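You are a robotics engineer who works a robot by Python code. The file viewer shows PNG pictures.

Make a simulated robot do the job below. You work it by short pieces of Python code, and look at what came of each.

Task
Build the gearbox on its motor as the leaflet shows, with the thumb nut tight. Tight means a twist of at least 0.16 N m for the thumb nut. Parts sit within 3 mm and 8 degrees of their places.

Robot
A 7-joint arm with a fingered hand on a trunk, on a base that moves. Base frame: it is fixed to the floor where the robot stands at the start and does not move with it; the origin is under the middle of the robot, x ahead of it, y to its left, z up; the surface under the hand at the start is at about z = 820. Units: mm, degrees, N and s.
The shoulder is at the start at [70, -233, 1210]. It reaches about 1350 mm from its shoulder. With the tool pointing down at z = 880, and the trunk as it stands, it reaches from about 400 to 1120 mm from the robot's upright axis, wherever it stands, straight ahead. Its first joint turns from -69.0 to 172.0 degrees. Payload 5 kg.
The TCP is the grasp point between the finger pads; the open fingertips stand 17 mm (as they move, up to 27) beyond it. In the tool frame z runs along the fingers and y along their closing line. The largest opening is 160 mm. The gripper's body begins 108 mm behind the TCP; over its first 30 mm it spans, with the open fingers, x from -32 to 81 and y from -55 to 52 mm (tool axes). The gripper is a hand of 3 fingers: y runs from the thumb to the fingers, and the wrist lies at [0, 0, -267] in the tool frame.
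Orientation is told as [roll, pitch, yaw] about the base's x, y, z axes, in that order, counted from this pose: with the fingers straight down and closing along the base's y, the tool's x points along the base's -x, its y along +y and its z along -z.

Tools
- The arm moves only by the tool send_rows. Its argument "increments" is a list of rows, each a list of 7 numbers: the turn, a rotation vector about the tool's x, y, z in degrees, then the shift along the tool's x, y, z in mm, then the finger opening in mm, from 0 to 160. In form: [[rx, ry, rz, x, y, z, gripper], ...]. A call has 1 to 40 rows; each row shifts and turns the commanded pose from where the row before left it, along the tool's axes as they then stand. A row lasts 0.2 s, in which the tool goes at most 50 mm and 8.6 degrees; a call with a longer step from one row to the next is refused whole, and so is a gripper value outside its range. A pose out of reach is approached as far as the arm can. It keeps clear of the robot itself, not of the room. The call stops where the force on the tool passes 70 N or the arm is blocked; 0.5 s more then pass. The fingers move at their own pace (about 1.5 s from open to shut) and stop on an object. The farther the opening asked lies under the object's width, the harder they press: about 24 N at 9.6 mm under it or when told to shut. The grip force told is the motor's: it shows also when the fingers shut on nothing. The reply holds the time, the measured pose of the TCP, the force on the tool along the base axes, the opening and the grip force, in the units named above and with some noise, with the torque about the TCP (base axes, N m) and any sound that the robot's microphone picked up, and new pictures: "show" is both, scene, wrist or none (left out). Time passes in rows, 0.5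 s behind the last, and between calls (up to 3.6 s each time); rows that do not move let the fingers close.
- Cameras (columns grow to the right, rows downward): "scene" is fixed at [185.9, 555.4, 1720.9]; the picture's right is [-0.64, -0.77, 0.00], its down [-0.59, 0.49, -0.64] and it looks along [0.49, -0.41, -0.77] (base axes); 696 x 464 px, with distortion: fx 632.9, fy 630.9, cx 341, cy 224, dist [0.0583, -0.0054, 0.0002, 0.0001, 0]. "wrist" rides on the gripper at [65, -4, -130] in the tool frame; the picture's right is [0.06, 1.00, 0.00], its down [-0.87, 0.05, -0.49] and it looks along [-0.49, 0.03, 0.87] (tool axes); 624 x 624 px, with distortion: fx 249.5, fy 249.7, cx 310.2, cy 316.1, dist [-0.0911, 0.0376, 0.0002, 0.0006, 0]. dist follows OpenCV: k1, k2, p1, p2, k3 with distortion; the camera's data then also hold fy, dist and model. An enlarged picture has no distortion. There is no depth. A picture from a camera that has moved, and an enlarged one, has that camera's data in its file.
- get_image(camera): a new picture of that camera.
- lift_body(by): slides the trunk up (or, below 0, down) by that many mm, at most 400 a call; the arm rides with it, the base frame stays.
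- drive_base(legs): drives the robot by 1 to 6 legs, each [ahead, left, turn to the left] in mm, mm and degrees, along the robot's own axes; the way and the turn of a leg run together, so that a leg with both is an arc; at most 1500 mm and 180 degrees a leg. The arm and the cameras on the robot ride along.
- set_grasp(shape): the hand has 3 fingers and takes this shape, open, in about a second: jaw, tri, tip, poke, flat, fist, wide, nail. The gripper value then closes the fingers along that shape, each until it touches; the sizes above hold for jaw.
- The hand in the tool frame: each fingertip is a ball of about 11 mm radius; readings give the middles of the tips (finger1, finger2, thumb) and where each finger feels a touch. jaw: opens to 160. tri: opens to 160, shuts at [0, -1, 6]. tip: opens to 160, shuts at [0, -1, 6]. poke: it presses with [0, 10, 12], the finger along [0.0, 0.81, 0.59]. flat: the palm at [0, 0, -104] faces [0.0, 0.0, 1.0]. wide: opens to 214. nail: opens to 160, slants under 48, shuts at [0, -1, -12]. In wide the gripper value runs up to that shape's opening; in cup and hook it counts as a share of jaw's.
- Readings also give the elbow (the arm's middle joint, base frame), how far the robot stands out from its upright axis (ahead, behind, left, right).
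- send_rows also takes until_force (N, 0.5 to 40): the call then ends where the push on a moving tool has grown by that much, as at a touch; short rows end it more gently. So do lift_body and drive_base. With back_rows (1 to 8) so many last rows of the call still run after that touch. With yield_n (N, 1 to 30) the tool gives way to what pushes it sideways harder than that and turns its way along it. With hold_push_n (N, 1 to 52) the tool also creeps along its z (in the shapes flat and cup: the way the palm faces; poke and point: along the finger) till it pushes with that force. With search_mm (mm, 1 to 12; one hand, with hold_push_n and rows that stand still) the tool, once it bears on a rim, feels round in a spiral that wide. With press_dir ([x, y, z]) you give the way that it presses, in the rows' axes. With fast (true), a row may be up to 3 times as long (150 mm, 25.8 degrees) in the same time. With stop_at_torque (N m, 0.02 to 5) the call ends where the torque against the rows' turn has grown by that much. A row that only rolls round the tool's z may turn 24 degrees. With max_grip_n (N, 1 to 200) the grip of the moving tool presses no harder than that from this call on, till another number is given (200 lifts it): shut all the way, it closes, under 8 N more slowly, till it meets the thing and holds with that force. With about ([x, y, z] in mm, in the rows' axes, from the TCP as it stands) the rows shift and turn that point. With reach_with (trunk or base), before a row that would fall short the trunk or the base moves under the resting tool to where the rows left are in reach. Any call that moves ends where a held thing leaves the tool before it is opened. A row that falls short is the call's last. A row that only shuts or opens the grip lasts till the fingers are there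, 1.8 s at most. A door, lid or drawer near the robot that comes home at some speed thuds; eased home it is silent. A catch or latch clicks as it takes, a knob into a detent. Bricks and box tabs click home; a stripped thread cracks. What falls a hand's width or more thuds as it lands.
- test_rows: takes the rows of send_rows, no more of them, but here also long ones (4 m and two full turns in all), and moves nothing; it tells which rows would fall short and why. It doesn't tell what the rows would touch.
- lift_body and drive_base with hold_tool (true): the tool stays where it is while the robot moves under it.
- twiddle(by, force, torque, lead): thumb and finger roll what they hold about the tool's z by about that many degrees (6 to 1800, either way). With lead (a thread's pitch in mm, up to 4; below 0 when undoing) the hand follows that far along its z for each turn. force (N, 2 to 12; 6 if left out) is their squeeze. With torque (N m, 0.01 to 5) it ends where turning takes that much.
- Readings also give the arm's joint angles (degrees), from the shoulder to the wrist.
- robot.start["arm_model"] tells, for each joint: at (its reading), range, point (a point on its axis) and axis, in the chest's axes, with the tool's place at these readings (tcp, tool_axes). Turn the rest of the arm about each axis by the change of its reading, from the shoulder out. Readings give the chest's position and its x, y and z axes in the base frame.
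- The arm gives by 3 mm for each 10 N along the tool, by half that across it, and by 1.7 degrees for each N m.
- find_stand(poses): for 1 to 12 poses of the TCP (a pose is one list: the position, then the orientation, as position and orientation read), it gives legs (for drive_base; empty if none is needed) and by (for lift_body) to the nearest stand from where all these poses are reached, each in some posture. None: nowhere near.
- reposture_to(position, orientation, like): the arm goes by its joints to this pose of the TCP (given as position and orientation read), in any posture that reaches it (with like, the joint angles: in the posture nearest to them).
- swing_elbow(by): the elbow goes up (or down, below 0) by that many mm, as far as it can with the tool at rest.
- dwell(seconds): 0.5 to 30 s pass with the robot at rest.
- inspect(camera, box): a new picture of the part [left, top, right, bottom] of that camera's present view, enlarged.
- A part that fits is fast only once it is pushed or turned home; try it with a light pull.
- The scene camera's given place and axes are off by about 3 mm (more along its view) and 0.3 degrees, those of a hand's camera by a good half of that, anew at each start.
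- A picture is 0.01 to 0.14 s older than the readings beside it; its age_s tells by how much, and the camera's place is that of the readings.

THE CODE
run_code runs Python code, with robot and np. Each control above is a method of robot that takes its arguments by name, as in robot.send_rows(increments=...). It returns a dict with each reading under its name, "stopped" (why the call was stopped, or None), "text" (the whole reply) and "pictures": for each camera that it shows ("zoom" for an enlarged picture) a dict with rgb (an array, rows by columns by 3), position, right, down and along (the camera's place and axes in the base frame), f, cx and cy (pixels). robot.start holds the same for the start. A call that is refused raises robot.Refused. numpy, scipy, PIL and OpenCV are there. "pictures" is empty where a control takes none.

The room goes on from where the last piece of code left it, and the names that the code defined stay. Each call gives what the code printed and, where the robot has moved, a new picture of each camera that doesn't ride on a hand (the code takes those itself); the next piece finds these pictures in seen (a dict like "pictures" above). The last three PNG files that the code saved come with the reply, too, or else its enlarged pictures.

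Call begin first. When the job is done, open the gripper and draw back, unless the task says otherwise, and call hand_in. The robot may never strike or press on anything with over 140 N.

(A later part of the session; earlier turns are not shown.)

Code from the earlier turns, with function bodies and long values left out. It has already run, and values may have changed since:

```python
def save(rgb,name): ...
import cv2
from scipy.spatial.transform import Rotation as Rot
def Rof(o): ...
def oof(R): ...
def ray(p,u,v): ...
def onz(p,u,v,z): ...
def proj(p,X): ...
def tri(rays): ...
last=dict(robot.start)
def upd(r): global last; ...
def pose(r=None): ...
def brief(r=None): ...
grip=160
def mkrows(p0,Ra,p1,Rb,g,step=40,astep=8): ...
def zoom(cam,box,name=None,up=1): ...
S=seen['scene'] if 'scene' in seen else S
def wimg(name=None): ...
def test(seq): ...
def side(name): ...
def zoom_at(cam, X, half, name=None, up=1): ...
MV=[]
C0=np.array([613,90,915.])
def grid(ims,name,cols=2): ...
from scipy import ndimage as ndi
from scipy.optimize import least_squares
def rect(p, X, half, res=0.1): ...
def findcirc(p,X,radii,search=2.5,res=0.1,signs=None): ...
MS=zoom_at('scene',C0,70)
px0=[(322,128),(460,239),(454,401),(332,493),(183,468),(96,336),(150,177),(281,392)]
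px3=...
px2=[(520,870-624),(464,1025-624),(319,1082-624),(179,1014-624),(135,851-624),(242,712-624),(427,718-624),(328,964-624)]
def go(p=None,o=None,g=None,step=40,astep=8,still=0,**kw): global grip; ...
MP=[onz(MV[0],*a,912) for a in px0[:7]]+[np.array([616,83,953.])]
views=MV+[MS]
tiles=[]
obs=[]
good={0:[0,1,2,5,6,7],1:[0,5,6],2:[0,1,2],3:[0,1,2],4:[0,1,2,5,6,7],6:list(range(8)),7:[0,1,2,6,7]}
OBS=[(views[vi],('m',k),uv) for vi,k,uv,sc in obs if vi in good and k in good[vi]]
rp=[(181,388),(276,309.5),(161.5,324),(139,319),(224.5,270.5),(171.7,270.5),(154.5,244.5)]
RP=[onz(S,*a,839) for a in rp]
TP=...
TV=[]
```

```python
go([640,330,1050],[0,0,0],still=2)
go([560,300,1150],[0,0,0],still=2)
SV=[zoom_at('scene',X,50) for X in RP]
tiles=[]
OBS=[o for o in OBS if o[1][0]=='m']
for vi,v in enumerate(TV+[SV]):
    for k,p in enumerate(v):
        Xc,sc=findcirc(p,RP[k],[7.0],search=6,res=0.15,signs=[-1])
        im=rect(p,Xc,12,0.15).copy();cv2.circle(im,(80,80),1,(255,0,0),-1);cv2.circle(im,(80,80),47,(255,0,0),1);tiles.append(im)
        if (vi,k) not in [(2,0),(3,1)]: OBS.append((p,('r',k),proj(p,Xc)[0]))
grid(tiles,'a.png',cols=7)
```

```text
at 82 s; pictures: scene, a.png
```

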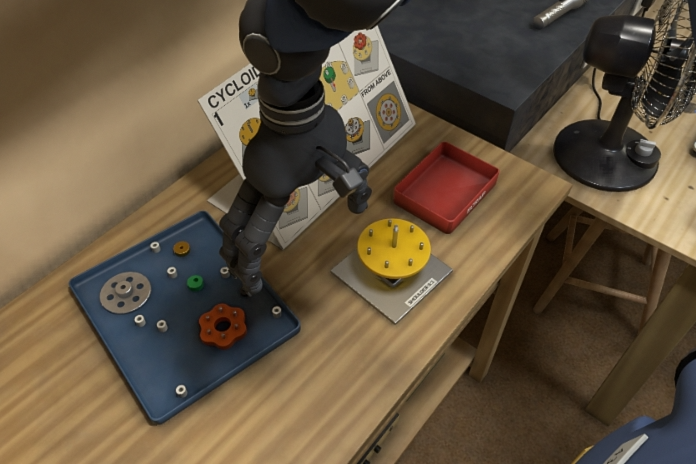

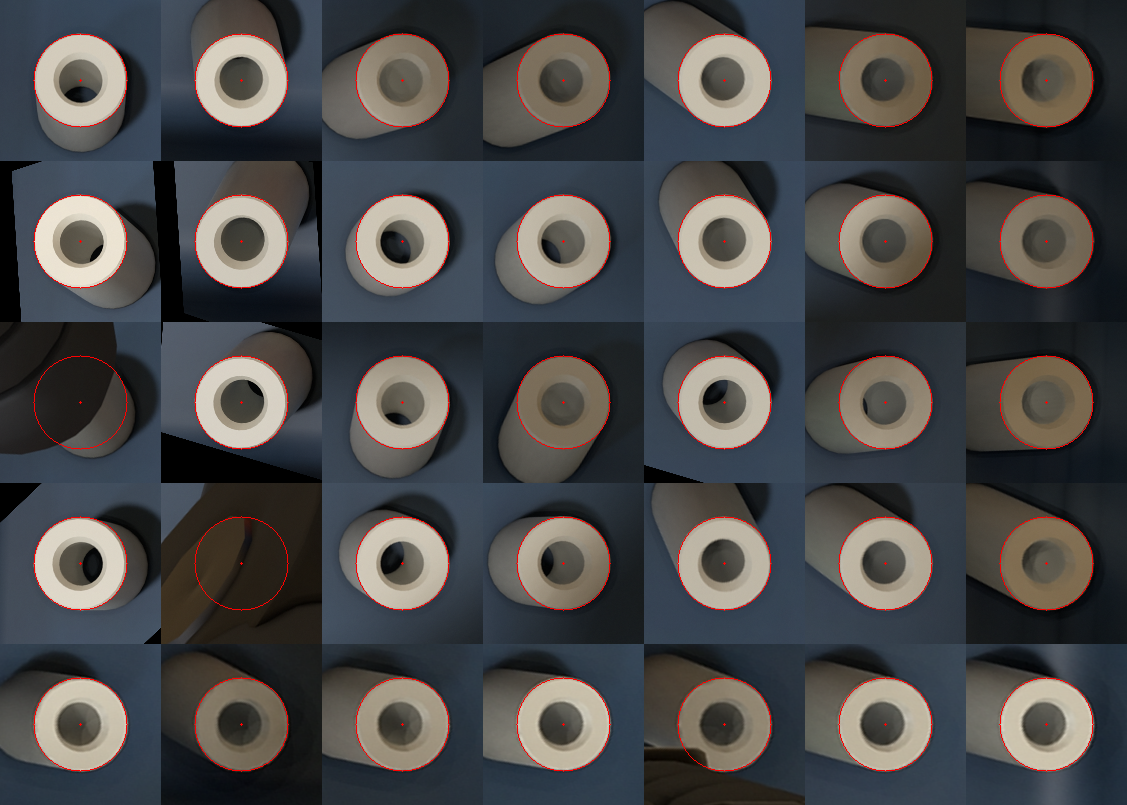

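```python
# scene observations of pins: flat top is ~ (+0.9,-0.6) mm from the detection
for vi,k,uv,sc in obs:
    if vi==8:
        X=onz(MS,*uv,MP[k][2])+(np.array([0.9,-0.6,0]) if k<7 else np.array([0.0,0,0]))
        OBS.append((MS,('m',k),proj(MS,X)[0]))
CAL={'wrist':np.zeros(6),'scene':np.zeros(6)}
def corr(p,c=None,cam=None):
    c=CAL[cam or p['cam']] if c is None else c
    M=np.array([p['right'],p['down'],p['along']]).T
    M2=M@Rot.from_rotvec(c[:3],degrees=True).as_matrix()
    q=dict(p);q['right'],q['down'],q['along']=M2.T;q['position']=np.array(p['position'])+M@c[3:];return q
def unpack(x):
    cx,cy,zp,Rr,ph,zs,zr=x[12:19]
    pts={('m',k):np.array([cx+Rr*np.cos(np.radians(ph-k*360/7)),cy+Rr*np.sin(np.radians(ph-k*360/7)),zp]) for k in range(7)}
    pts[('m',7)]=np.array([cx,cy,zs])
    for k in range(7): pts[('r',k)]=np.array([x[19+2*k],x[20+2*k],zr])
    return {'wrist':x[:6],'scene':x[6:12]},pts
def res(x):
    c,pts=unpack(x);out=[]
    for p,key,uv in OBS:
        q=corr(p,c[p['cam']]);o,d=ray(q,*uv);e=np.cross(d,pts[key]-o);out+=list(e/0.15)
    out+=list(x[:3]/0.3)+list(x[3:6]/2.5)+list(x[6:9]/0.4)+list(x[9:12]/5)
    return np.array(out)
x0=np.r_[np.zeros(12),616,83,912,43,172,953,839,np.array(RP)[:,:2].ravel()]
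s=least_squares(res,x0,loss='soft_l1');c,pts=unpack(s.x)
print(c,s.x[12:19]);print(np.sqrt(np.diag(np.linalg.inv(s.jac.T@s.jac)))[:19])
e=np.linalg.norm(res(s.x)[:-12].reshape(-1,3),axis=1)*0.15;print(e)
for k,v in pts.items():print(k,v)
```

```text
{'wrist': array([-0.15,  0.19, -0.54, -1.22, -1.02,  0.53]), 'scene': array([-0.11, -0.64, -0.05, 12.88, -2.97,  5.29])} [615.86  82.64 911.62  43.51 173.11 952.28 837.39]
[0.06 0.08 0.07 0.34 0.28 0.29 0.11 0.12 0.03 2.12 2.   0.64 0.07 0.07 0.36 0.06 0.09 0.4  0.36]
[0.54 0.54 0.38 0.43 0.52 0.44 0.41 0.42 0.42 0.23 0.16 0.05 0.29 0.3  0.28 1.07 1.1  0.96 0.98 1.05 0.91 0.26 0.15 0.17 0.22 0.2  0.25 0.32 0.29
 0.3  0.32 0.75 0.68 0.66 0.55 0.25 0.14 0.13 0.26 0.11 0.1  0.12 0.27 0.43 0.56 0.4  0.62 0.78 0.19 0.39 0.34 0.13 0.24 0.34 1.26 1.63 1.64 1.22
 1.38 1.3  0.03 0.72 0.02 0.07 0.38 0.08 0.07 0.3  0.48 0.25 0.32 0.24 0.07 0.31 0.13]
('m', 0) [572.66  87.86 911.62]
('m', 1) [593.01 119.67 911.62]
('m', 2) [630.56 123.59 911.62]
('m', 3) [657.04  96.68 911.62]
('m', 4) [652.51  59.2  911.62]
('m', 5) [620.38  39.37 911.62]
('m', 6) [584.84  52.13 911.62]
('m', 7) [615.86  82.64 952.28]
('r', 0) [652.65 471.36 837.39]
('r', 1) [674.16 282.94 837.39]
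('r', 2) [769.86 438.71 837.39]
('r', 3) [801.06 461.02 837.39]
('r', 4) [794.59 304.76 837.39]
('r', 5) [851.56 374.02 837.39]
('r', 6) [918.29 369.4  837.39]
at 82 s; pictures: none, as the robot has not moved
```

```python
keys=sorted({tuple(np.round(p['position'],1)) for p,_,_ in OBS if p['cam']=='wrist'});print(len(keys))
def shift(p,dv):
    # small rigid offset about the tool point
    P=p['tool'][0];Rm=Rot.from_rotvec(dv[:3],degrees=True).as_matrix()
    q=dict(p)
    for a in('right','down','along'): q[a]=Rm@np.array(p[a])
    q['position']=P+Rm@(np.array(p['position'])-P)+dv[3:];return q
def res2(x):
    c,pts=unpack(x[:33]);out=[];dv=x[33:].reshape(-1,6)
    for p,key,uv in OBS:
        q=corr(p,c[p['cam']])
        if p['cam']=='wrist': q=shift(q,dv[keys.index(tuple(np.round(p['position'],1)))])
        o,d=ray(q,*uv);e=np.cross(d,pts[key]-o);out+=list(e/(0.08 if p['cam']=='wrist' else 0.2))
    out+=list(x[:3]/0.25)+list(x[3:6]/2.)+list(x[6:9]/0.3)+list(x[9:12]/3.5)+list((dv/[.12,.12,.12,.7,.7,.7]).ravel())
    return np.array(out)
s2=least_squares(res2,np.r_[s.x,np.zeros(6*len(keys))]);c,pts=unpack(s2.x[:33])
print(c,s2.x[12:19]);print(np.sqrt(np.diag(np.linalg.inv(s2.jac.T@s2.jac)))[:19])
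e=np.linalg.norm(res2(s2.x)[:3*len(OBS)].reshape(-1,3),axis=1)*0.08;print(e)
for k,d in zip(keys,s2.x[33:].reshape(-1,6)):print(np.array(k),d)
for k,v in pts.items():print(k,v)
```

```text
11
{'wrist': array([-0.15, -0.02, -0.11, -0.49, -0.81, -0.22]), 'scene': array([-0.08, -0.06,  0.04,  2.09, -2.07,  3.23])} [615.82  82.81 910.94  43.71 172.69 951.98 838.61]
[0.06 0.07 0.09 0.37 0.7  1.15 0.1  0.11 0.07 1.99 1.89 1.51 0.35 0.34 1.32 0.1  0.11 1.31 1.4 ]
[0.03 0.05 0.02 0.02 0.01 0.03 0.01 0.01 0.01 0.02 0.01 0.03 0.04 0.01 0.04 0.04 0.05 0.05 0.07 0.02 0.08 0.04 0.02 0.04 0.06 0.05 0.05 0.04 0.09
 0.06 0.03 0.08 0.03 0.04 0.01 0.02 0.02 0.01 0.01 0.05 0.04 0.04 0.01 0.06 0.05 0.05 0.05 0.01 0.02 0.04 0.05 0.04 0.04 0.01 0.03 0.05 0.03 0.07
 0.03 0.03 0.03 0.01 0.01 0.01 0.04 0.03 0.02 0.1  0.16 0.08 0.05 0.05 0.05 0.1  0.18]
[ 549.7   83.6 1116.8] [ 0.04 -0.11 -0.02 -0.08  0.82 -0.36]
[ 550.6   85.  1131.3] [ 0.02  0.01  0.01 -0.66 -0.05  0.06]
[ 569.9   61.3 1110.8] [-0.04 -0.08 -0.05  0.42 -0.39  1.6 ]
[ 571.7  140.5 1130.4] [-0.02  0.01  0.04 -0.12 -0.15 -0.9 ]
[ 584.9   29.3 1131.4] [-0.01 -0.03  0.03  0.56 -0.26 -0.27]
[ 610.5   47.3 1133.7] [-0.09 -0.08 -0.01 -0.62 -0.44  0.08]
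[ 648.8   34.9 1130.3] [-0.    0.01 -0.07  0.33  0.29 -0.13]
[ 655.1  399.1 1060.7] [-0.03  0.03  0.08 -0.43  0.28  0.2 ]
[ 716.   465.8 1061.6] [ 0.12 -0.05 -0.01  0.88 -0.14  0.12]
[ 735.   411.8 1062.8] [ 0.02  0.12 -0.05 -0.09 -0.59 -0.8 ]
[ 743.9  354.4 1059.2] [-0.02  0.03  0.07 -0.26  0.79  0.43]
('m', 0) [572.47  88.37 910.94]
('m', 1) [593.14 120.17 910.94]
('m', 2) [630.89 123.84 910.94]
('m', 3) [657.3   96.61 910.94]
('m', 4) [652.47  58.98 910.94]
('m', 5) [620.05  39.3  910.94]
('m', 6) [584.44  52.38 910.94]
('m', 7) [615.82  82.81 951.98]
('r', 0) [653.01 472.41 838.61]
('r', 1) [672.7  284.21 838.61]
('r', 2) [769.43 438.99 838.61]
('r', 3) [800.71 461.03 838.61]
('r', 4) [793.19 305.12 838.61]
('r', 5) [850.51 373.81 838.61]
('r', 6) [917.02 368.65 838.61]
at 82 s; pictures: none, as the robot has not moved
```

```python
CAL.update(c);MP=np.array([pts[('m',k)] for k in range(8)]);RP=np.array([pts[('r',k)] for k in range(7)])
def drawcirc(im,p,X,r,col,up=1,n=48):
    th=np.linspace(0,2*np.pi,n,endpoint=False)
    for q in proj(p,np.array(X)+np.stack([r*np.cos(th),r*np.sin(th),0*th],1)):
        cv2.circle(im,(int(round((q[0]+.5)*up-.5)),int(round((q[1]+.5)*up-.5))),1,col,-1)
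def big(p,up=2): return cv2.resize(np.asarray(p['rgb']),None,fx=up,fy=up,interpolation=cv2.INTER_CUBIC)
def basez(p,X,r,zs,sign=None):
    # score the near half of the base circle
    im=ndi.gaussian_filter(np.asarray(p['rgb']).astype(float),(.7,.7,0))
    d=np.array(p['position'])[:2]-X[:2];a=np.arctan2(d[1],d[0]);th=a+np.linspace(-1,1,30);out=[]
    for z in zs:
        v=[]
        for dz in(-.3,.3):
            uv=proj(p,np.stack([X[0]+r*np.cos(th),X[1]+r*np.sin(th),np.full(30,z+dz)],1))
            v.append(np.stack([ndi.map_coordinates(im[...,c],[uv[:,1],uv[:,0]],order=1) for c in range(3)]))
        out.append(np.abs(v[0]-v[1]).mean())
    return zs[int(np.argmax(out))]
print([round(basez(corr(SV[k]),RP[k],7,np.arange(816,832,.1)),1) for k in range(7)])
print([round(basez(corr(MS),MP[k],3,np.arange(890,905,.1)),1) for k in range(7)],basez(corr(MS),MP[7],4,np.arange(890,905,.1)))
q=corr(MS);im=big(q)
for k in range(7): drawcirc(im,q,MP[k],1.7,(255,0,0),2,12);drawcirc(im,q,[*MP[k][:2],897],3,(255,0,0),2,12)
drawcirc(im,q,MP[7],2.2,(255,0,0),2,12);drawcirc(im,q,[*MP[7][:2],941],4,(255,0,0),2,12);drawcirc(im,q,[*MP[7][:2],897],4,(255,0,0),2,12);drawcirc(im,q,[*MP[7][:2],897],60,(255,0,0),2,90)
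save(im,'a.png')
```

```text
[np.float64(825.2), np.float64(825.4), np.float64(825.3), np.float64(825.3), np.float64(825.3), np.float64(825.3), np.float64(825.3)]
[np.float64(897.8), np.float64(897.7), np.float64(897.8), np.float64(898.0), np.float64(898.3), np.float64(898.2), np.float64(898.1)] 898.2000000000019
at 82 s; pictures: a.png
```

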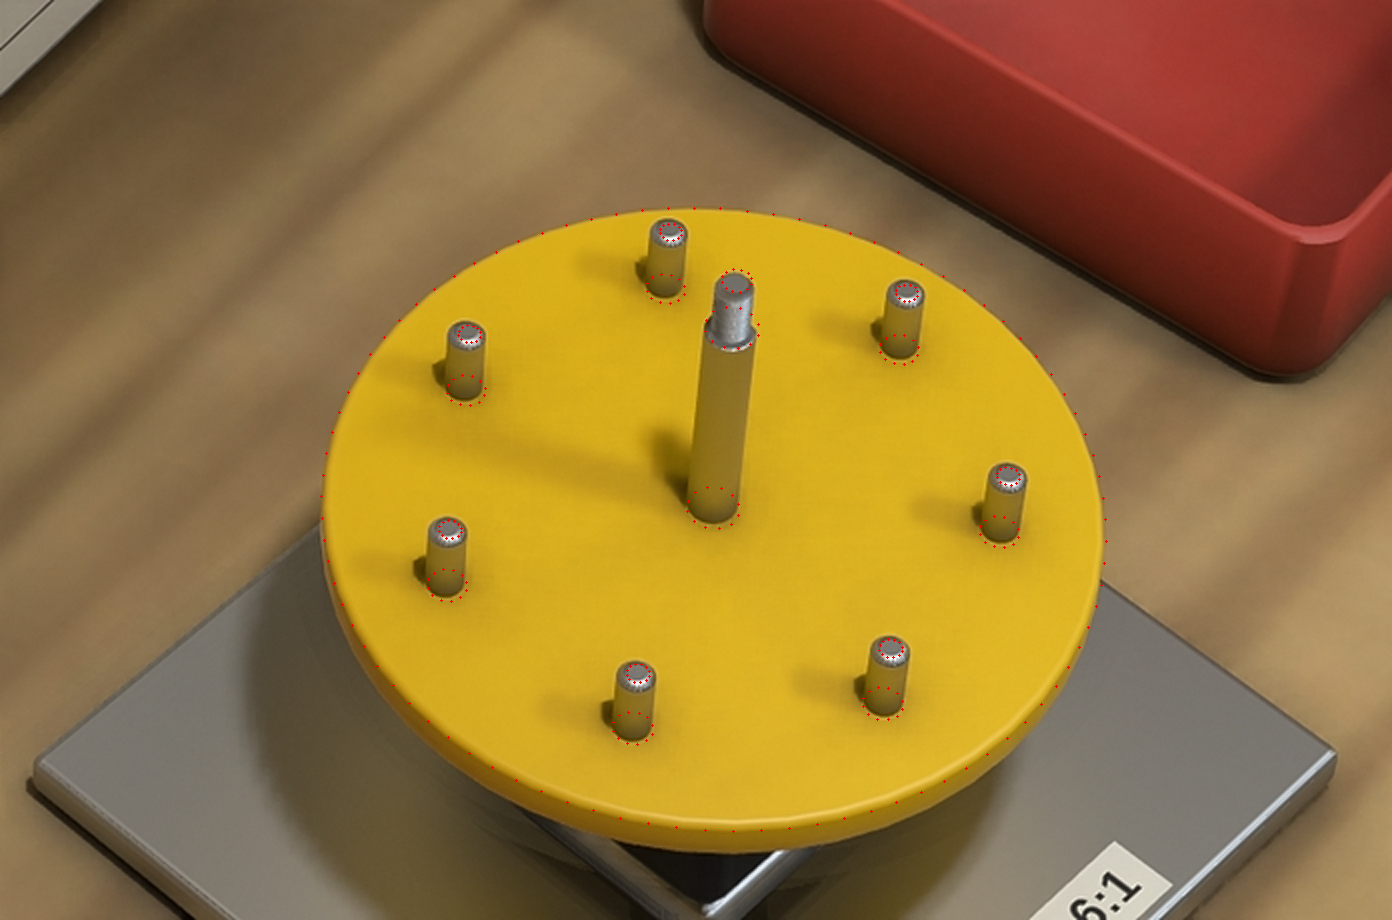

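```python
go([560,60,1150],[0,0,0],still=2)
TS=corr(zoom_at('scene',[775,395,830],200))
PV={k:corr(zoom_at('scene',X,55)) for k,X in TP.items()}
im=rect(TS,[780,400,838.6],190,0.4).copy()
for x in range(600,980,20):
    for y in range(220,600,20):
        cv2.circle(im,(int((x-780)/.4+475),int(475-(y-400)/.4)),1 if (x%100 or y%100) else 3,(255,255,0),-1)
save(im,'a.png')
grid([big(PV[k],1) for k in('cam','nut','sp','out')],'b.png')
```

```text
at 84 s; pictures: scene, a.png, b.png
```

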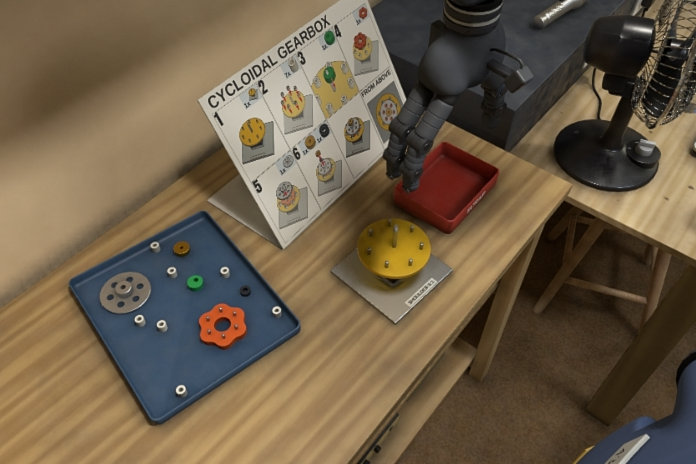

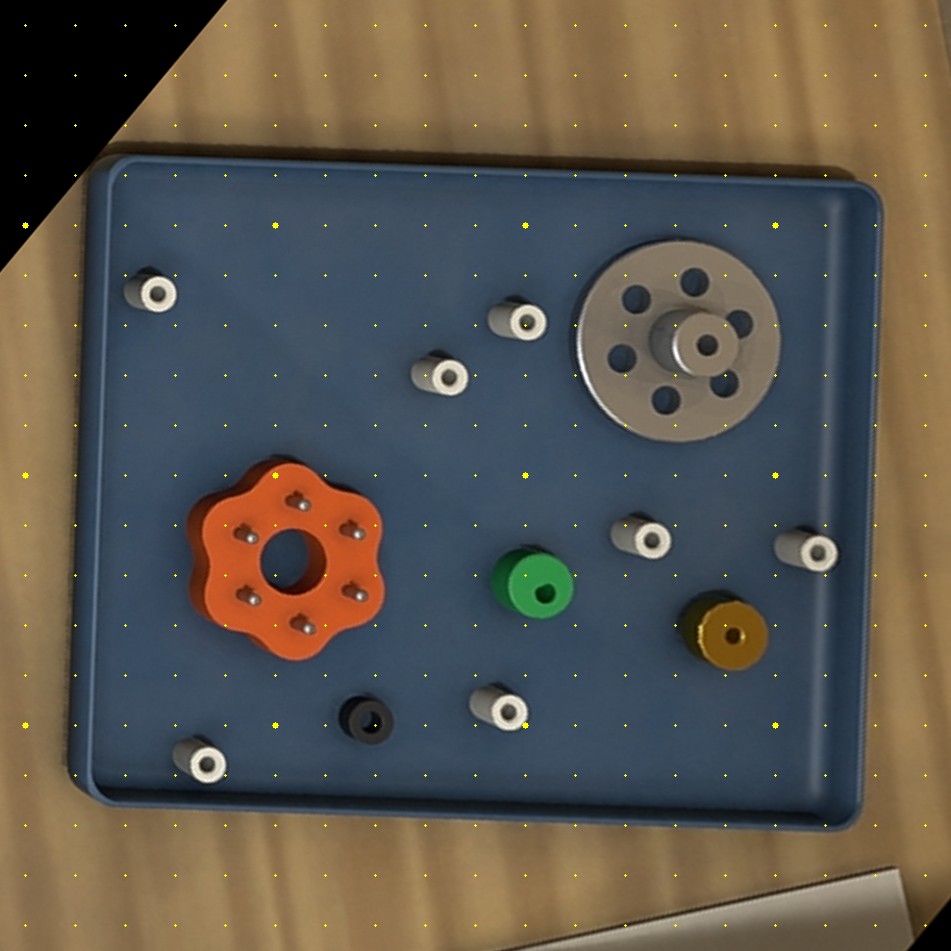

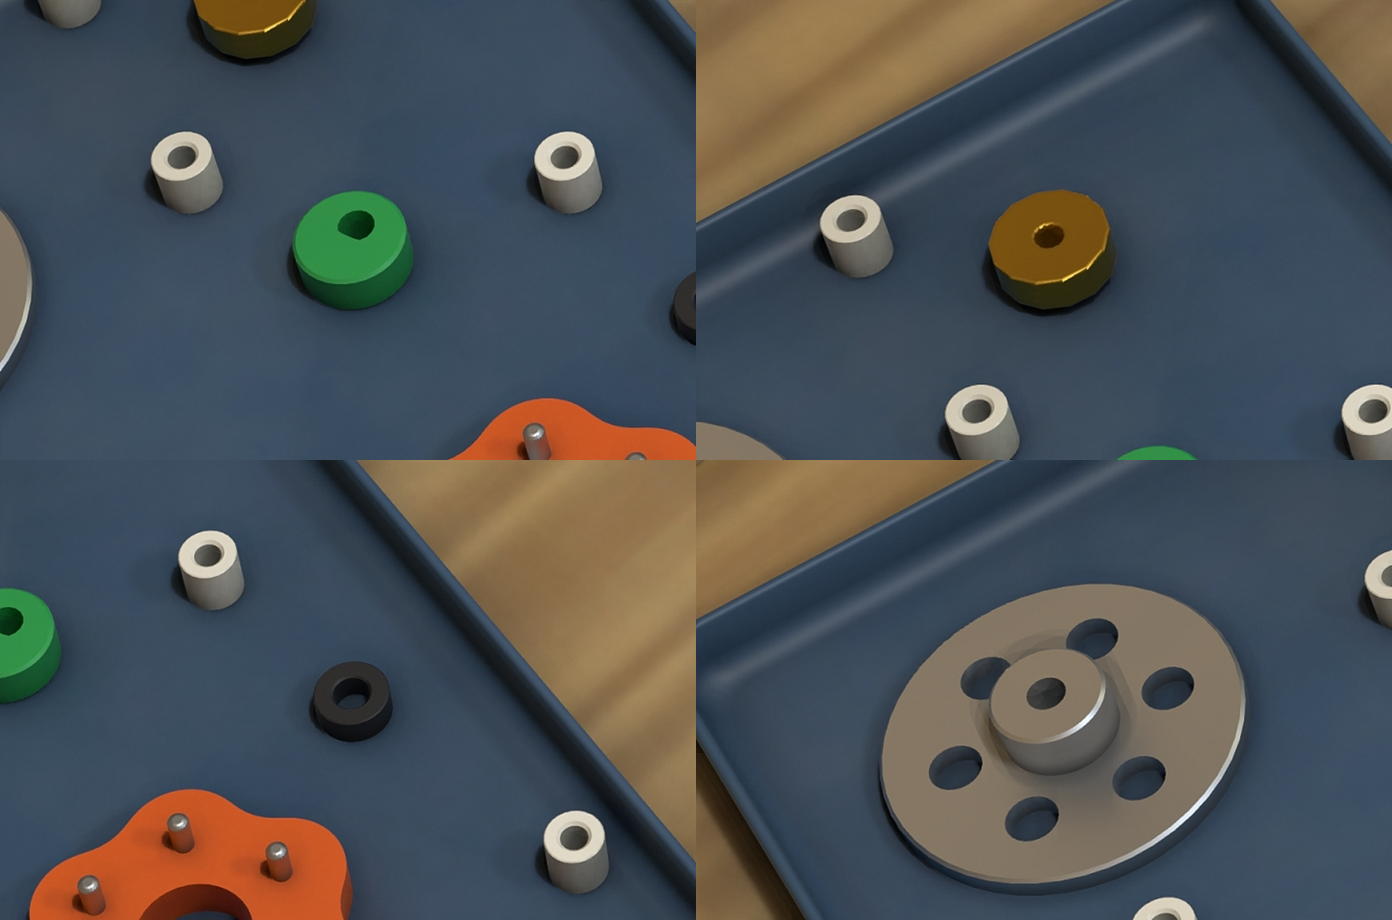

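```python
def wz(X,half,name=None,up=1): return corr(zoom_at('wrist',X,half,name,up))
def sz(X,half,name=None,up=1): return corr(zoom_at('scene',X,half,name,up))
def above(X,yaw,z,off=(0,3)):
    R=Rof([0,0,yaw]);p=np.array([X[0],X[1],z])-R@np.array([off[0],off[1],0]);return p
def settle(p,o,n=2,tol=0.35):
    for i in range(n):
        P,R=pose()
        if np.linalg.norm(P-p)<tol and np.linalg.norm(Rot.from_matrix(R.T@Rof(o)).as_rotvec(degrees=True))<0.3: break
        go(p,o,still=1)
go([620,330,1050],[0,0,0],g=30)
upd(robot.set_grasp(shape='nail'))
go(above(RP[2],35,900),[0,0,35],g=16,still=6);brief()
go(above(RP[2],35,848),[0,0,35],step=20,still=2);brief()
settle(above(RP[2],35,848),[0,0,35]);brief()
p=wz(RP[2],30,'a.png');X,sc=findcirc(p,RP[2],[7.0],search=4,res=0.1,signs=[-1]);print(X,RP[2],sc)
print(last['text'])
```

```text
t 90.2 pos [768.1, 437.4, 902.7] ori [0.2, 0.0, 34.6] F [-0.4, 0.1, 0.1] T [-0.01, 0.02, 0.05] open 17.3 gf 0.0 stop None
t 91.6 pos [771.9, 437.2, 847.8] ori [-0.4, 0.0, 35.1] F [-0.7, 0.8, 0.0] T [0.03, -0.01, 0.01] open 16.3 gf 0.1 stop None
t 92.7 pos [769.9, 437.0, 848.9] ori [0.0, 0.0, 35.1] F [-0.2, -0.3, 0.6] T [-0.02, -0.02, 0.0] open 16.3 gf 0.1 stop None
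[769.13 440.49 838.61] [769.43 438.99 838.61] 6.31345343672567
time_s: 92.7
position: [769.9, 437.0, 848.9]
orientation: [0.0, 0.0, 35.1]
contact_force: [-0.2, -0.3, 0.6]
torque: [-0.02, -0.02, 0.0]
opening: 16.3
gripper_force: 0.1
shape: nail
fingertips: [[14.5, 19.2, -12.0], [-14.4, 18.0, -11.6], [-0.1, -20.7, -13.1]]
joint angles: [114.9, 11.1, -127.4, 97.7, -55.3, 19.8, 62.1]
elbow: [657.4, 74.4, 1423.4]
joints allow a turn about the tool's z of: [120.0, -240.0]
trunk travel left (down, up): [-600.0, 340.0]
robot x, y, heading: [16.2, 252.0, 12.6]
stands out: [825.0, 280.0, 280.0, 402.0]
chest position: [26.0, 250.5, 1210.0]
chest axes: [[0.9759, 0.2179, -0.005], [-0.2179, 0.976, 0.0019], [0.0053, -0.0008, 1.0]]
at 93 s; pictures: scene, a.png
```

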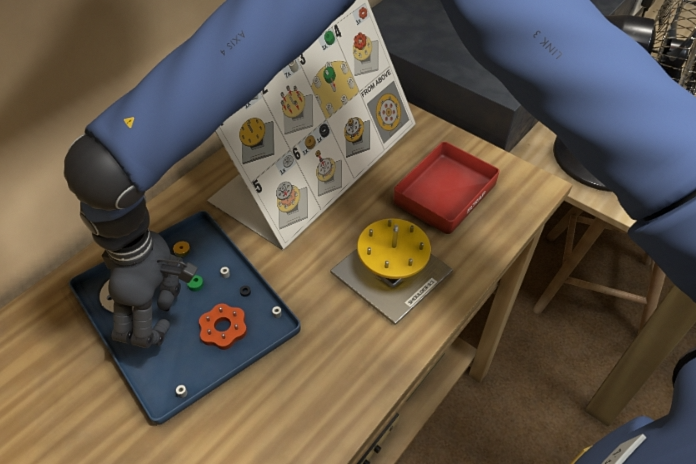

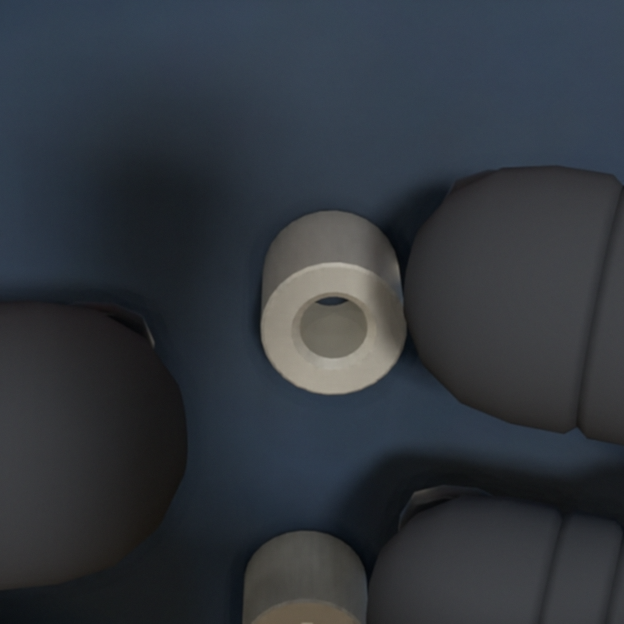

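```python
def intool(X):
    P,R=pose();return R.T@(np.array(X)-P)
go(above(X,35,832),[0,0,35],step=6,still=2,until_force=3);brief()
p=wz(RP[2],30,'a.png');X,sc=findcirc(p,RP[2],[7.0],search=4,res=0.1,signs=[-1]);print(X,intool(X),sc)
P,_=pose()
r=go([P[0],P[1],820],[0,0,35],step=1,until_force=2);print(r['text'])
r=upd(robot.dwell(seconds=0.6));print(r['text'])
p=wz(RP[2],30,'b.png');X,sc=findcirc(p,RP[2],[7.0],search=4,res=0.1,signs=[-1]);print(X,intool(X),sc)
```

```text
t 93.9 pos [771.4, 437.0, 833.0] ori [0.0, 0.0, 35.1] F [0.1, 0.1, -0.4] T [0.01, 0.01, 0.02] open 16.3 gf 0.1 stop None
[769.73 440.29 838.61] [-0.52  3.65 -5.61] 6.9811418652534485
STOPPED stopped in row 11: the force on the tool changed by as much as was asked; the commanded pose now lies on the row's line, as far along as the tool got
time_s: 96.7
position: [770.8, 437.4, 823.2]
orientation: [0.1, -0.4, 34.6]
contact_force: [0.0, 0.4, 0.6]
torque: [-0.02, 0.03, -0.03]
opening: 16.3
gripper_force: 0.0
shape: nail
fingertips: [[14.5, 19.2, -12.0], [-14.4, 18.0, -11.6], [-0.1, -20.7, -13.1]]
joint angles: [111.3, 12.1, -125.3, 97.1, -57.1, 16.5, 61.4]
elbow: [671.7, 67.0, 1390.3]
joints allow a turn about the tool's z of: [120.0, -240.0]
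trunk travel left (down, up): [-601.0, 339.0]
robot x, y, heading: [16.2, 252.0, 12.6]
stands out: [823.0, 280.0, 280.0, 412.0]
chest position: [26.2, 250.3, 1210.2]
chest axes: [[0.9759, 0.218, -0.0051], [-0.218, 0.976, 0.0021], [0.0055, -0.0009, 1.0]]
stopped in row 11: the force on the tool changed by as much as was asked; the commanded pose now lies on the row's line, as far along as the tool got
time_s: 97.3
position: [770.9, 437.4, 823.1]
orientation: [0.1, -0.4, 34.6]
contact_force: [-0.1, -0.3, -0.2]
mean force: [0.2, 0.01, 0.67]
torque: [0.02, 0.01, -0.01]
opening: 16.3
gripper_force: 0.0
shape: nail
fingertips: [[14.5, 19.2, -12.0], [-14.4, 18.0, -11.6], [-0.1, -20.7, -13.1]]
touch: [-, -, [-0.1, -20.4, -0.7]]
joint angles: [111.3, 12.1, -125.3, 97.1, -57.1, 16.5, 61.4]
elbow: [671.7, 67.0, 1390.3]
trunk travel left (down, up): [-601.0, 339.0]
robot x, y, heading: [16.2, 252.0, 12.6]
stands out: [824.0, 280.0, 280.0, 412.0]
chest position: [26.2, 250.3, 1210.3]
chest axes: [[0.9759, 0.218, -0.0051], [-0.218, 0.976, 0.0021], [0.0054, -0.001, 1.0]]
[770.03 439.69 838.61] [ -0.69   2.4  -15.5 ] 8.329707006613413
at 97 s; pictures: scene, a.png, b.png
```

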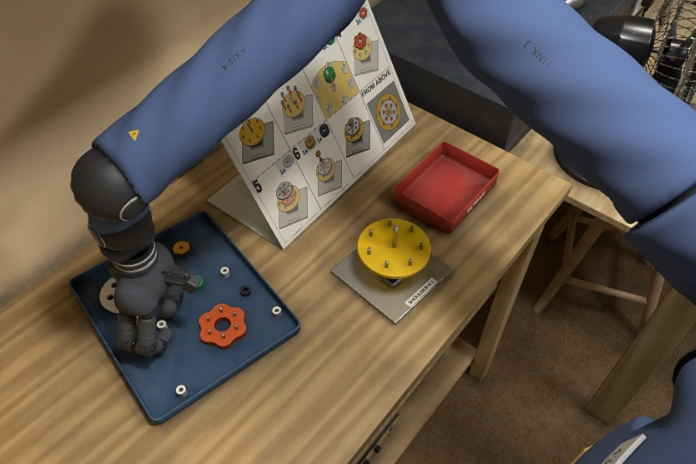

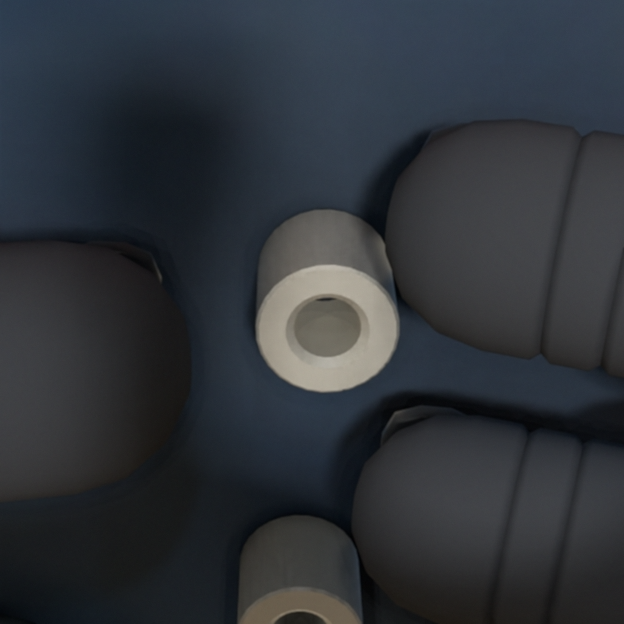

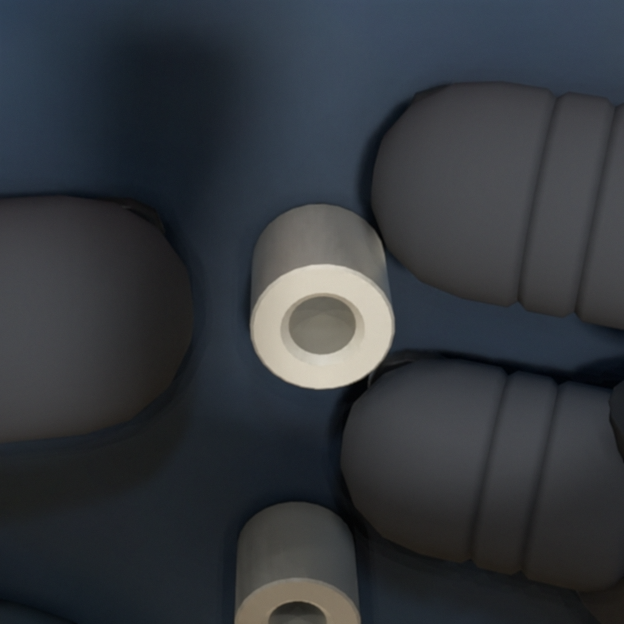

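```python
def rows(rr,**kw):
    global grip
    r=upd(robot.send_rows(increments=[[float(v) for v in x] for x in rr],**kw));grip=rr[-1][6]
    for l in r['text'].split('\n'):
        if 'out of reach' in l or 'sound' in l.lower() or 'heard' in l.lower(): print('!!',l)
    return r
rows([[0,0,0,0,0,-0.5,16]])
r=rows([[0,0,0,0,0,0,0]]*6,max_grip_n=6);print(r['text'])
p=wz(RP[2],30,'a.png')
```

```text
time_s: 99.8
position: [771.9, 435.3, 823.2]
orientation: [0.1, -0.4, 34.6]
contact_force: [-1.2, 0.6, -0.6]
mean force: [0.13, -0.01, 0.27]
torque: [0.02, 0.01, 0.01]
opening: 1.0
gripper_force: 5.1
shape: nail
fingertips: [[14.9, 10.8, -12.0], [-14.1, 9.5, -12.9], [-0.4, -12.0, -13.8]]
touch: [[5.6, 6.4, -12.1], [-6.1, 7.5, -12.3], [0.2, -1.9, -12.8]]
joint angles: [111.3, 12.2, -125.3, 97.1, -57.1, 16.5, 61.3]
elbow: [671.0, 68.2, 1393.9]
joints allow a turn about the tool's z of: [120.0, -240.0]
trunk travel left (down, up): [-601.0, 339.0]
robot x, y, heading: [16.2, 252.0, 12.6]
stands out: [824.0, 280.0, 280.0, 413.0]
chest position: [26.2, 250.3, 1210.3]
chest axes: [[0.9759, 0.218, -0.0051], [-0.218, 0.976, 0.0021], [0.0055, -0.001, 1.0]]
at 100 s; pictures: scene, a.png
```

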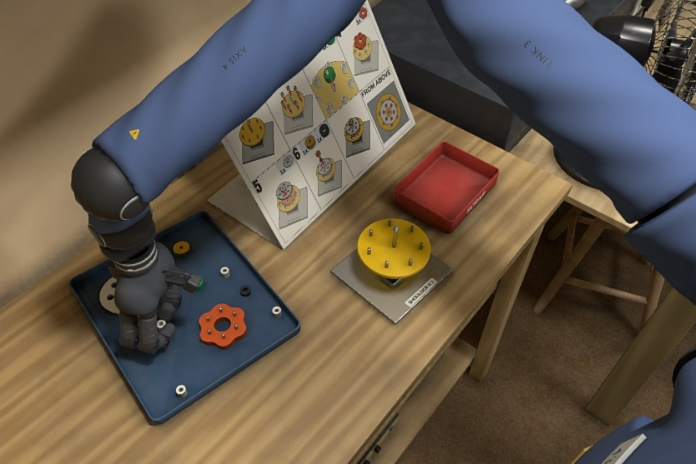

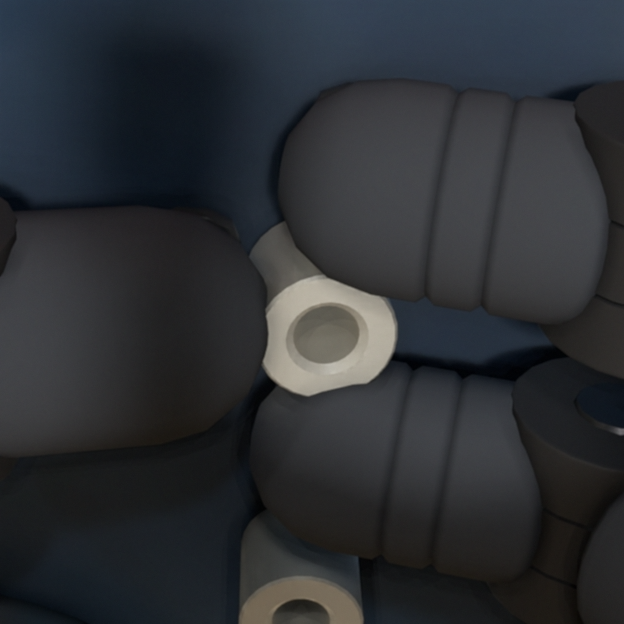

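```python
r=rows([[0,0,0,0,0,-5,0]]*4+[[0,0,0,0,0,-15,0]]*4+[[0,0,0,0,0,0,0]]*2);print(r['text'])
def tw(x):
    P,R=pose();return P+R@np.array(x,float)
p=wz(tw([0,4,-10]),22,'a.png')
ps=sz(tw([0,4,-10]),40,'b.png')
```

```text
time_s: 102.0
position: [772.8, 435.5, 902.6]
orientation: [0.1, 0.1, 34.6]
contact_force: [-0.4, 0.2, 0.2]
mean force: [-0.19, 0.17, 0.06]
torque: [0.01, 0.01, 0.01]
opening: 0.3
gripper_force: 3.6
shape: nail
fingertips: [[14.6, 9.5, -13.6], [-14.1, 9.5, -12.9], [-0.8, -11.0, -13.5]]
touch: [[7.1, 5.8, -13.2], [-7.6, 5.8, -13.2], [-0.3, -0.1, -12.8]]
joint angles: [116.5, 13.1, -122.9, 97.8, -60.5, 21.8, 60.8]
elbow: [651.7, 58.5, 1444.1]
joints allow a turn about the tool's z of: [120.0, -240.0]
trunk travel left (down, up): [-601.0, 339.0]
robot x, y, heading: [16.2, 252.0, 12.6]
stands out: [828.0, 280.0, 280.0, 421.0]
chest position: [26.8, 250.0, 1211.9]
chest axes: [[0.9759, 0.218, -0.0051], [-0.218, 0.976, 0.0022], [0.0055, -0.001, 1.0]]
at 102 s; pictures: scene, a.png, b.png
```

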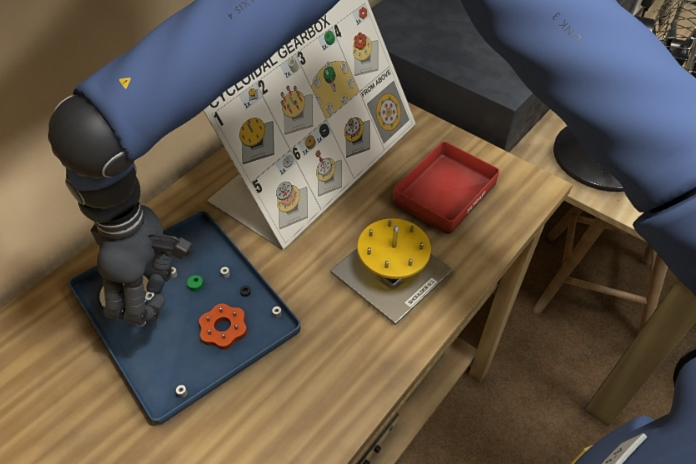

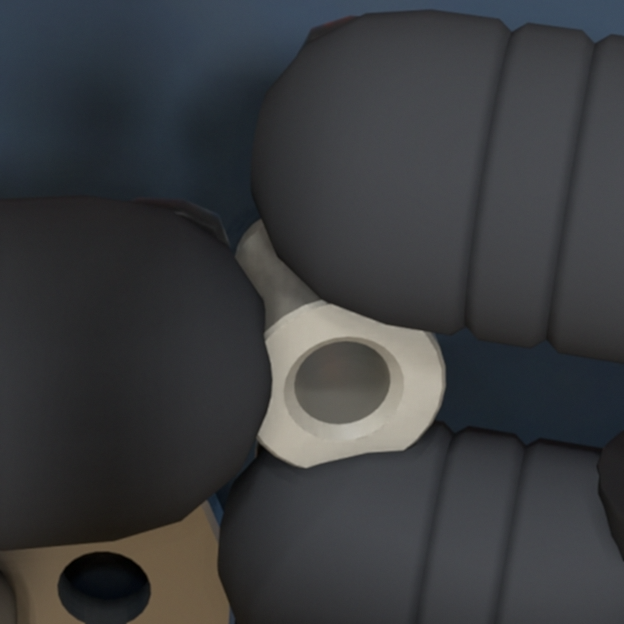

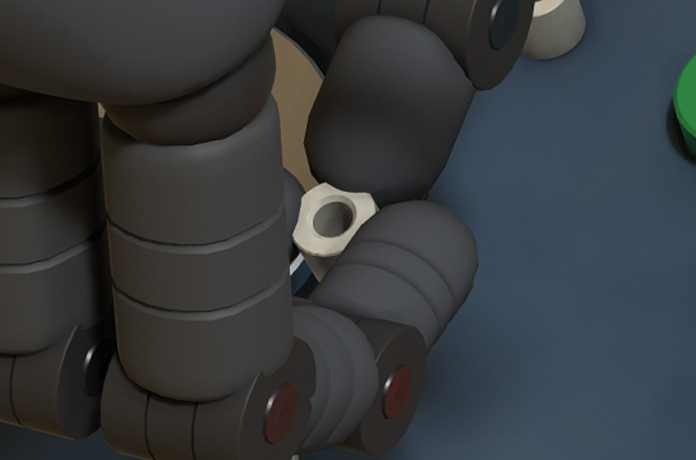

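```python
def circ3(C,n,r,th):
    n=np.array(n,float);n/=np.linalg.norm(n);a=np.cross(n,[0,1,0]);a/=np.linalg.norm(a);b=np.cross(n,a)
    return np.array(C)+r*(np.outer(np.cos(th),a)+np.outer(np.sin(th),b))
def fit_pts(obsl,x0,prior=None):
    # obsl: list of (pic, r, depth below the top, pixel list); x: centre(tool), tilt nx, ny (tool)
    th=np.linspace(0,2*np.pi,720,endpoint=False)
    def f(x):
        out=[]
        for p,r,dz,px in obsl:
            P,R=p['tool'];n=np.array([x[3],x[4],-1.]);n/=np.linalg.norm(n)
            uv=proj(p,P+(circ3(x[:3]-n*dz,n,r,th))@R.T);sc=np.linalg.norm(p['position']-P)/p['f']
            for q in px:
                d=np.linalg.norm(uv-q,axis=1);i=d.argmin();t=uv[(i+1)%720]-uv[i-1];t/=np.linalg.norm(t)
                out.append(((q-uv[i])@np.array([t[1],-t[0]]))*sc)
        if prior is not None: out+=list(prior(x))
        return np.array(out)
    s=least_squares(f,x0,loss='soft_l1',f_scale=0.1);return s.x,np.abs(s.fun).mean()
x,e=fit_pts([(p,7,0,[(445,375),(440,350),(435,420),(415,445),(300,466),(275,455),(262,440),(275,325),(305,303)]),
 (p,4.15,0,[(345,338),(403,380),(340,438),(285,392)]),
 (p,7,14,[(238,250),(245,233),(258,221)]),
 (ps,7,0,[(327,183),(372,194),(293,238),(310,254),(335,255)])],[0,4,-15,0,0.2]);print(x,e,np.degrees(np.arctan(x[3:])))
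upd(robot.dwell(seconds=4));print(last['fingertips'],last.get('touch'),last['opening'],last['gripper_force'])
p2=wz(tw([0,4,-10]),22,'a.png')
```

```text
[  0.03   5.13 -18.67  -0.05   0.06] 0.28500431037890944 [-2.84  3.41]
[[14.6, 9.5, -13.6], [-14.1, 9.5, -12.9], [-0.8, -11.0, -13.5]] [[7.1, 5.7, -13.2], [-7.2, 5.4, -12.4], [-0.3, -0.7, -13.1]] 0.3 4.3
at 106 s; pictures: scene, a.png
```

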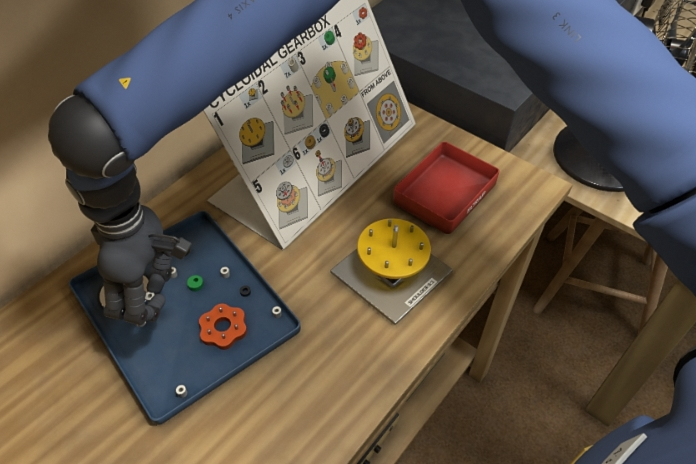

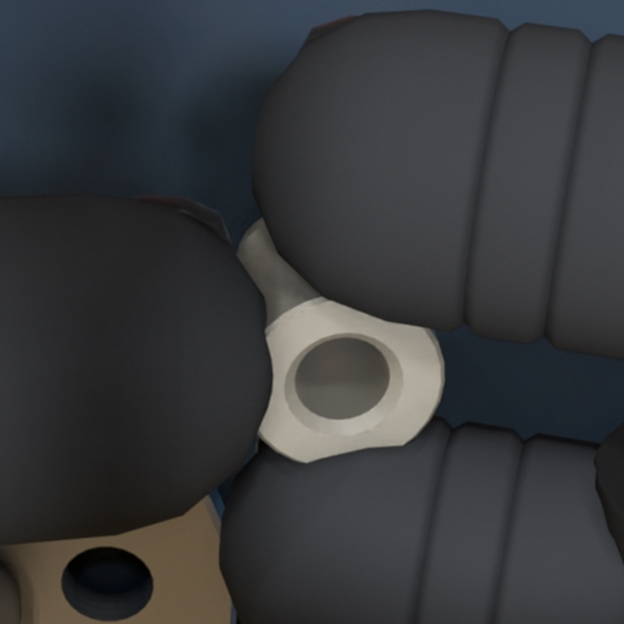

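```python
def edgefit(p,circs,x0,prior=None,its=(1.2,0.6,0.3),name=None,thr=4):
    # circs: (r, depth, sign or 0, th0, th1) ; x = centre of top (tool), nx, ny
    P,R=p['tool'];im=ndi.gaussian_filter(np.asarray(p['rgb']).astype(float),(1,1,0));x=np.array(x0,float)
    def pts3(x,r,dz,th):
        n=np.array([x[3],x[4],-1.]);n/=np.linalg.norm(n)
        a=np.array([1.,0,0])-n*n[0];a/=np.linalg.norm(a);b=np.cross(a,n)
        return P+(x[:3]-n*dz+r*(np.outer(np.cos(th),a)+np.outer(np.sin(th),b)))@R.T
    sc=np.linalg.norm(p['position']-(P+R@x[:3]))/p['f']
    for w in its:
        E=[]
        for r,dz,sg,t0,t1 in circs:
            th=np.radians(np.arange(t0,t1,4.));uv=proj(p,pts3(x,r,dz,th));t=proj(p,pts3(x,r,dz,th+.01))-uv
            nn=np.stack([t[:,1],-t[:,0]],1);nn/=np.linalg.norm(nn,axis=1)[:,None]
            nn*=np.sign(((proj(p,pts3(x,r+.1,dz,th))-uv)*nn).sum(1))[:,None]
            ss=np.arange(-w/sc,w/sc,.25);Q=uv[:,None]+nn[:,None]*ss[None,:,None]
            v=np.stack([ndi.map_coordinates(im[...,c],[Q[...,1],Q[...,0]],order=1,mode='nearest') for c in range(3)],-1)
            g=np.gradient(v,.25,axis=1);g=np.abs(g).sum(2) if not sg else g.sum(2)*sg
            j=g.argmax(1);ok=(g.max(1)>thr)&(j>0)&(j<len(ss)-1)
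            E.append((r,dz,th[ok],Q[np.arange(len(th)),j][ok],nn[ok]))
        def f(x):
            o=[((proj(p,pts3(x,r,dz,th))-q)*nn).sum(1)*sc/0.05 for r,dz,th,q,nn in E if len(th)]
            if prior is not None:o.append(prior(x))
            return np.concatenate(o)
        s=least_squares(f,x,loss='cauchy',x_scale=[1,1,1,.05,.05]);x=s.x
    if name:
        o=big(p,2)
        for r,dz,th,q,nn in E:
            for u in proj(p,pts3(x,r,dz,np.radians(np.arange(0,360,5)))): cv2.circle(o,(int(u[0]*2+1),int(u[1]*2+1)),1,(255,0,0),-1)
            for u in q: cv2.circle(o,(int(u[0]*2+1),int(u[1]*2+1)),2,(0,255,0),-1)
        save(o,name)
    return x,np.median(np.abs(s.fun))*.05
RC=[(6.85,0,-1,60,125),(6.85,0,-1,205,240),(6.85,0,-1,-50,-20),(4.2,0,1,0,360),(3.25,0.95,1,110,250),(7,13.7,-1,-65,-45)]
x,e=edgefit(p2,RC,[-1.5,5,-15,0,0.05],name='a.png');print(x,e,np.degrees(np.arctan(x[3:])))
```

```text
[ -2.47   5.59 -14.66   0.03   0.1 ] 0.026134578961904232 [1.61 5.6 ]
at 106 s; pictures: a.png
```

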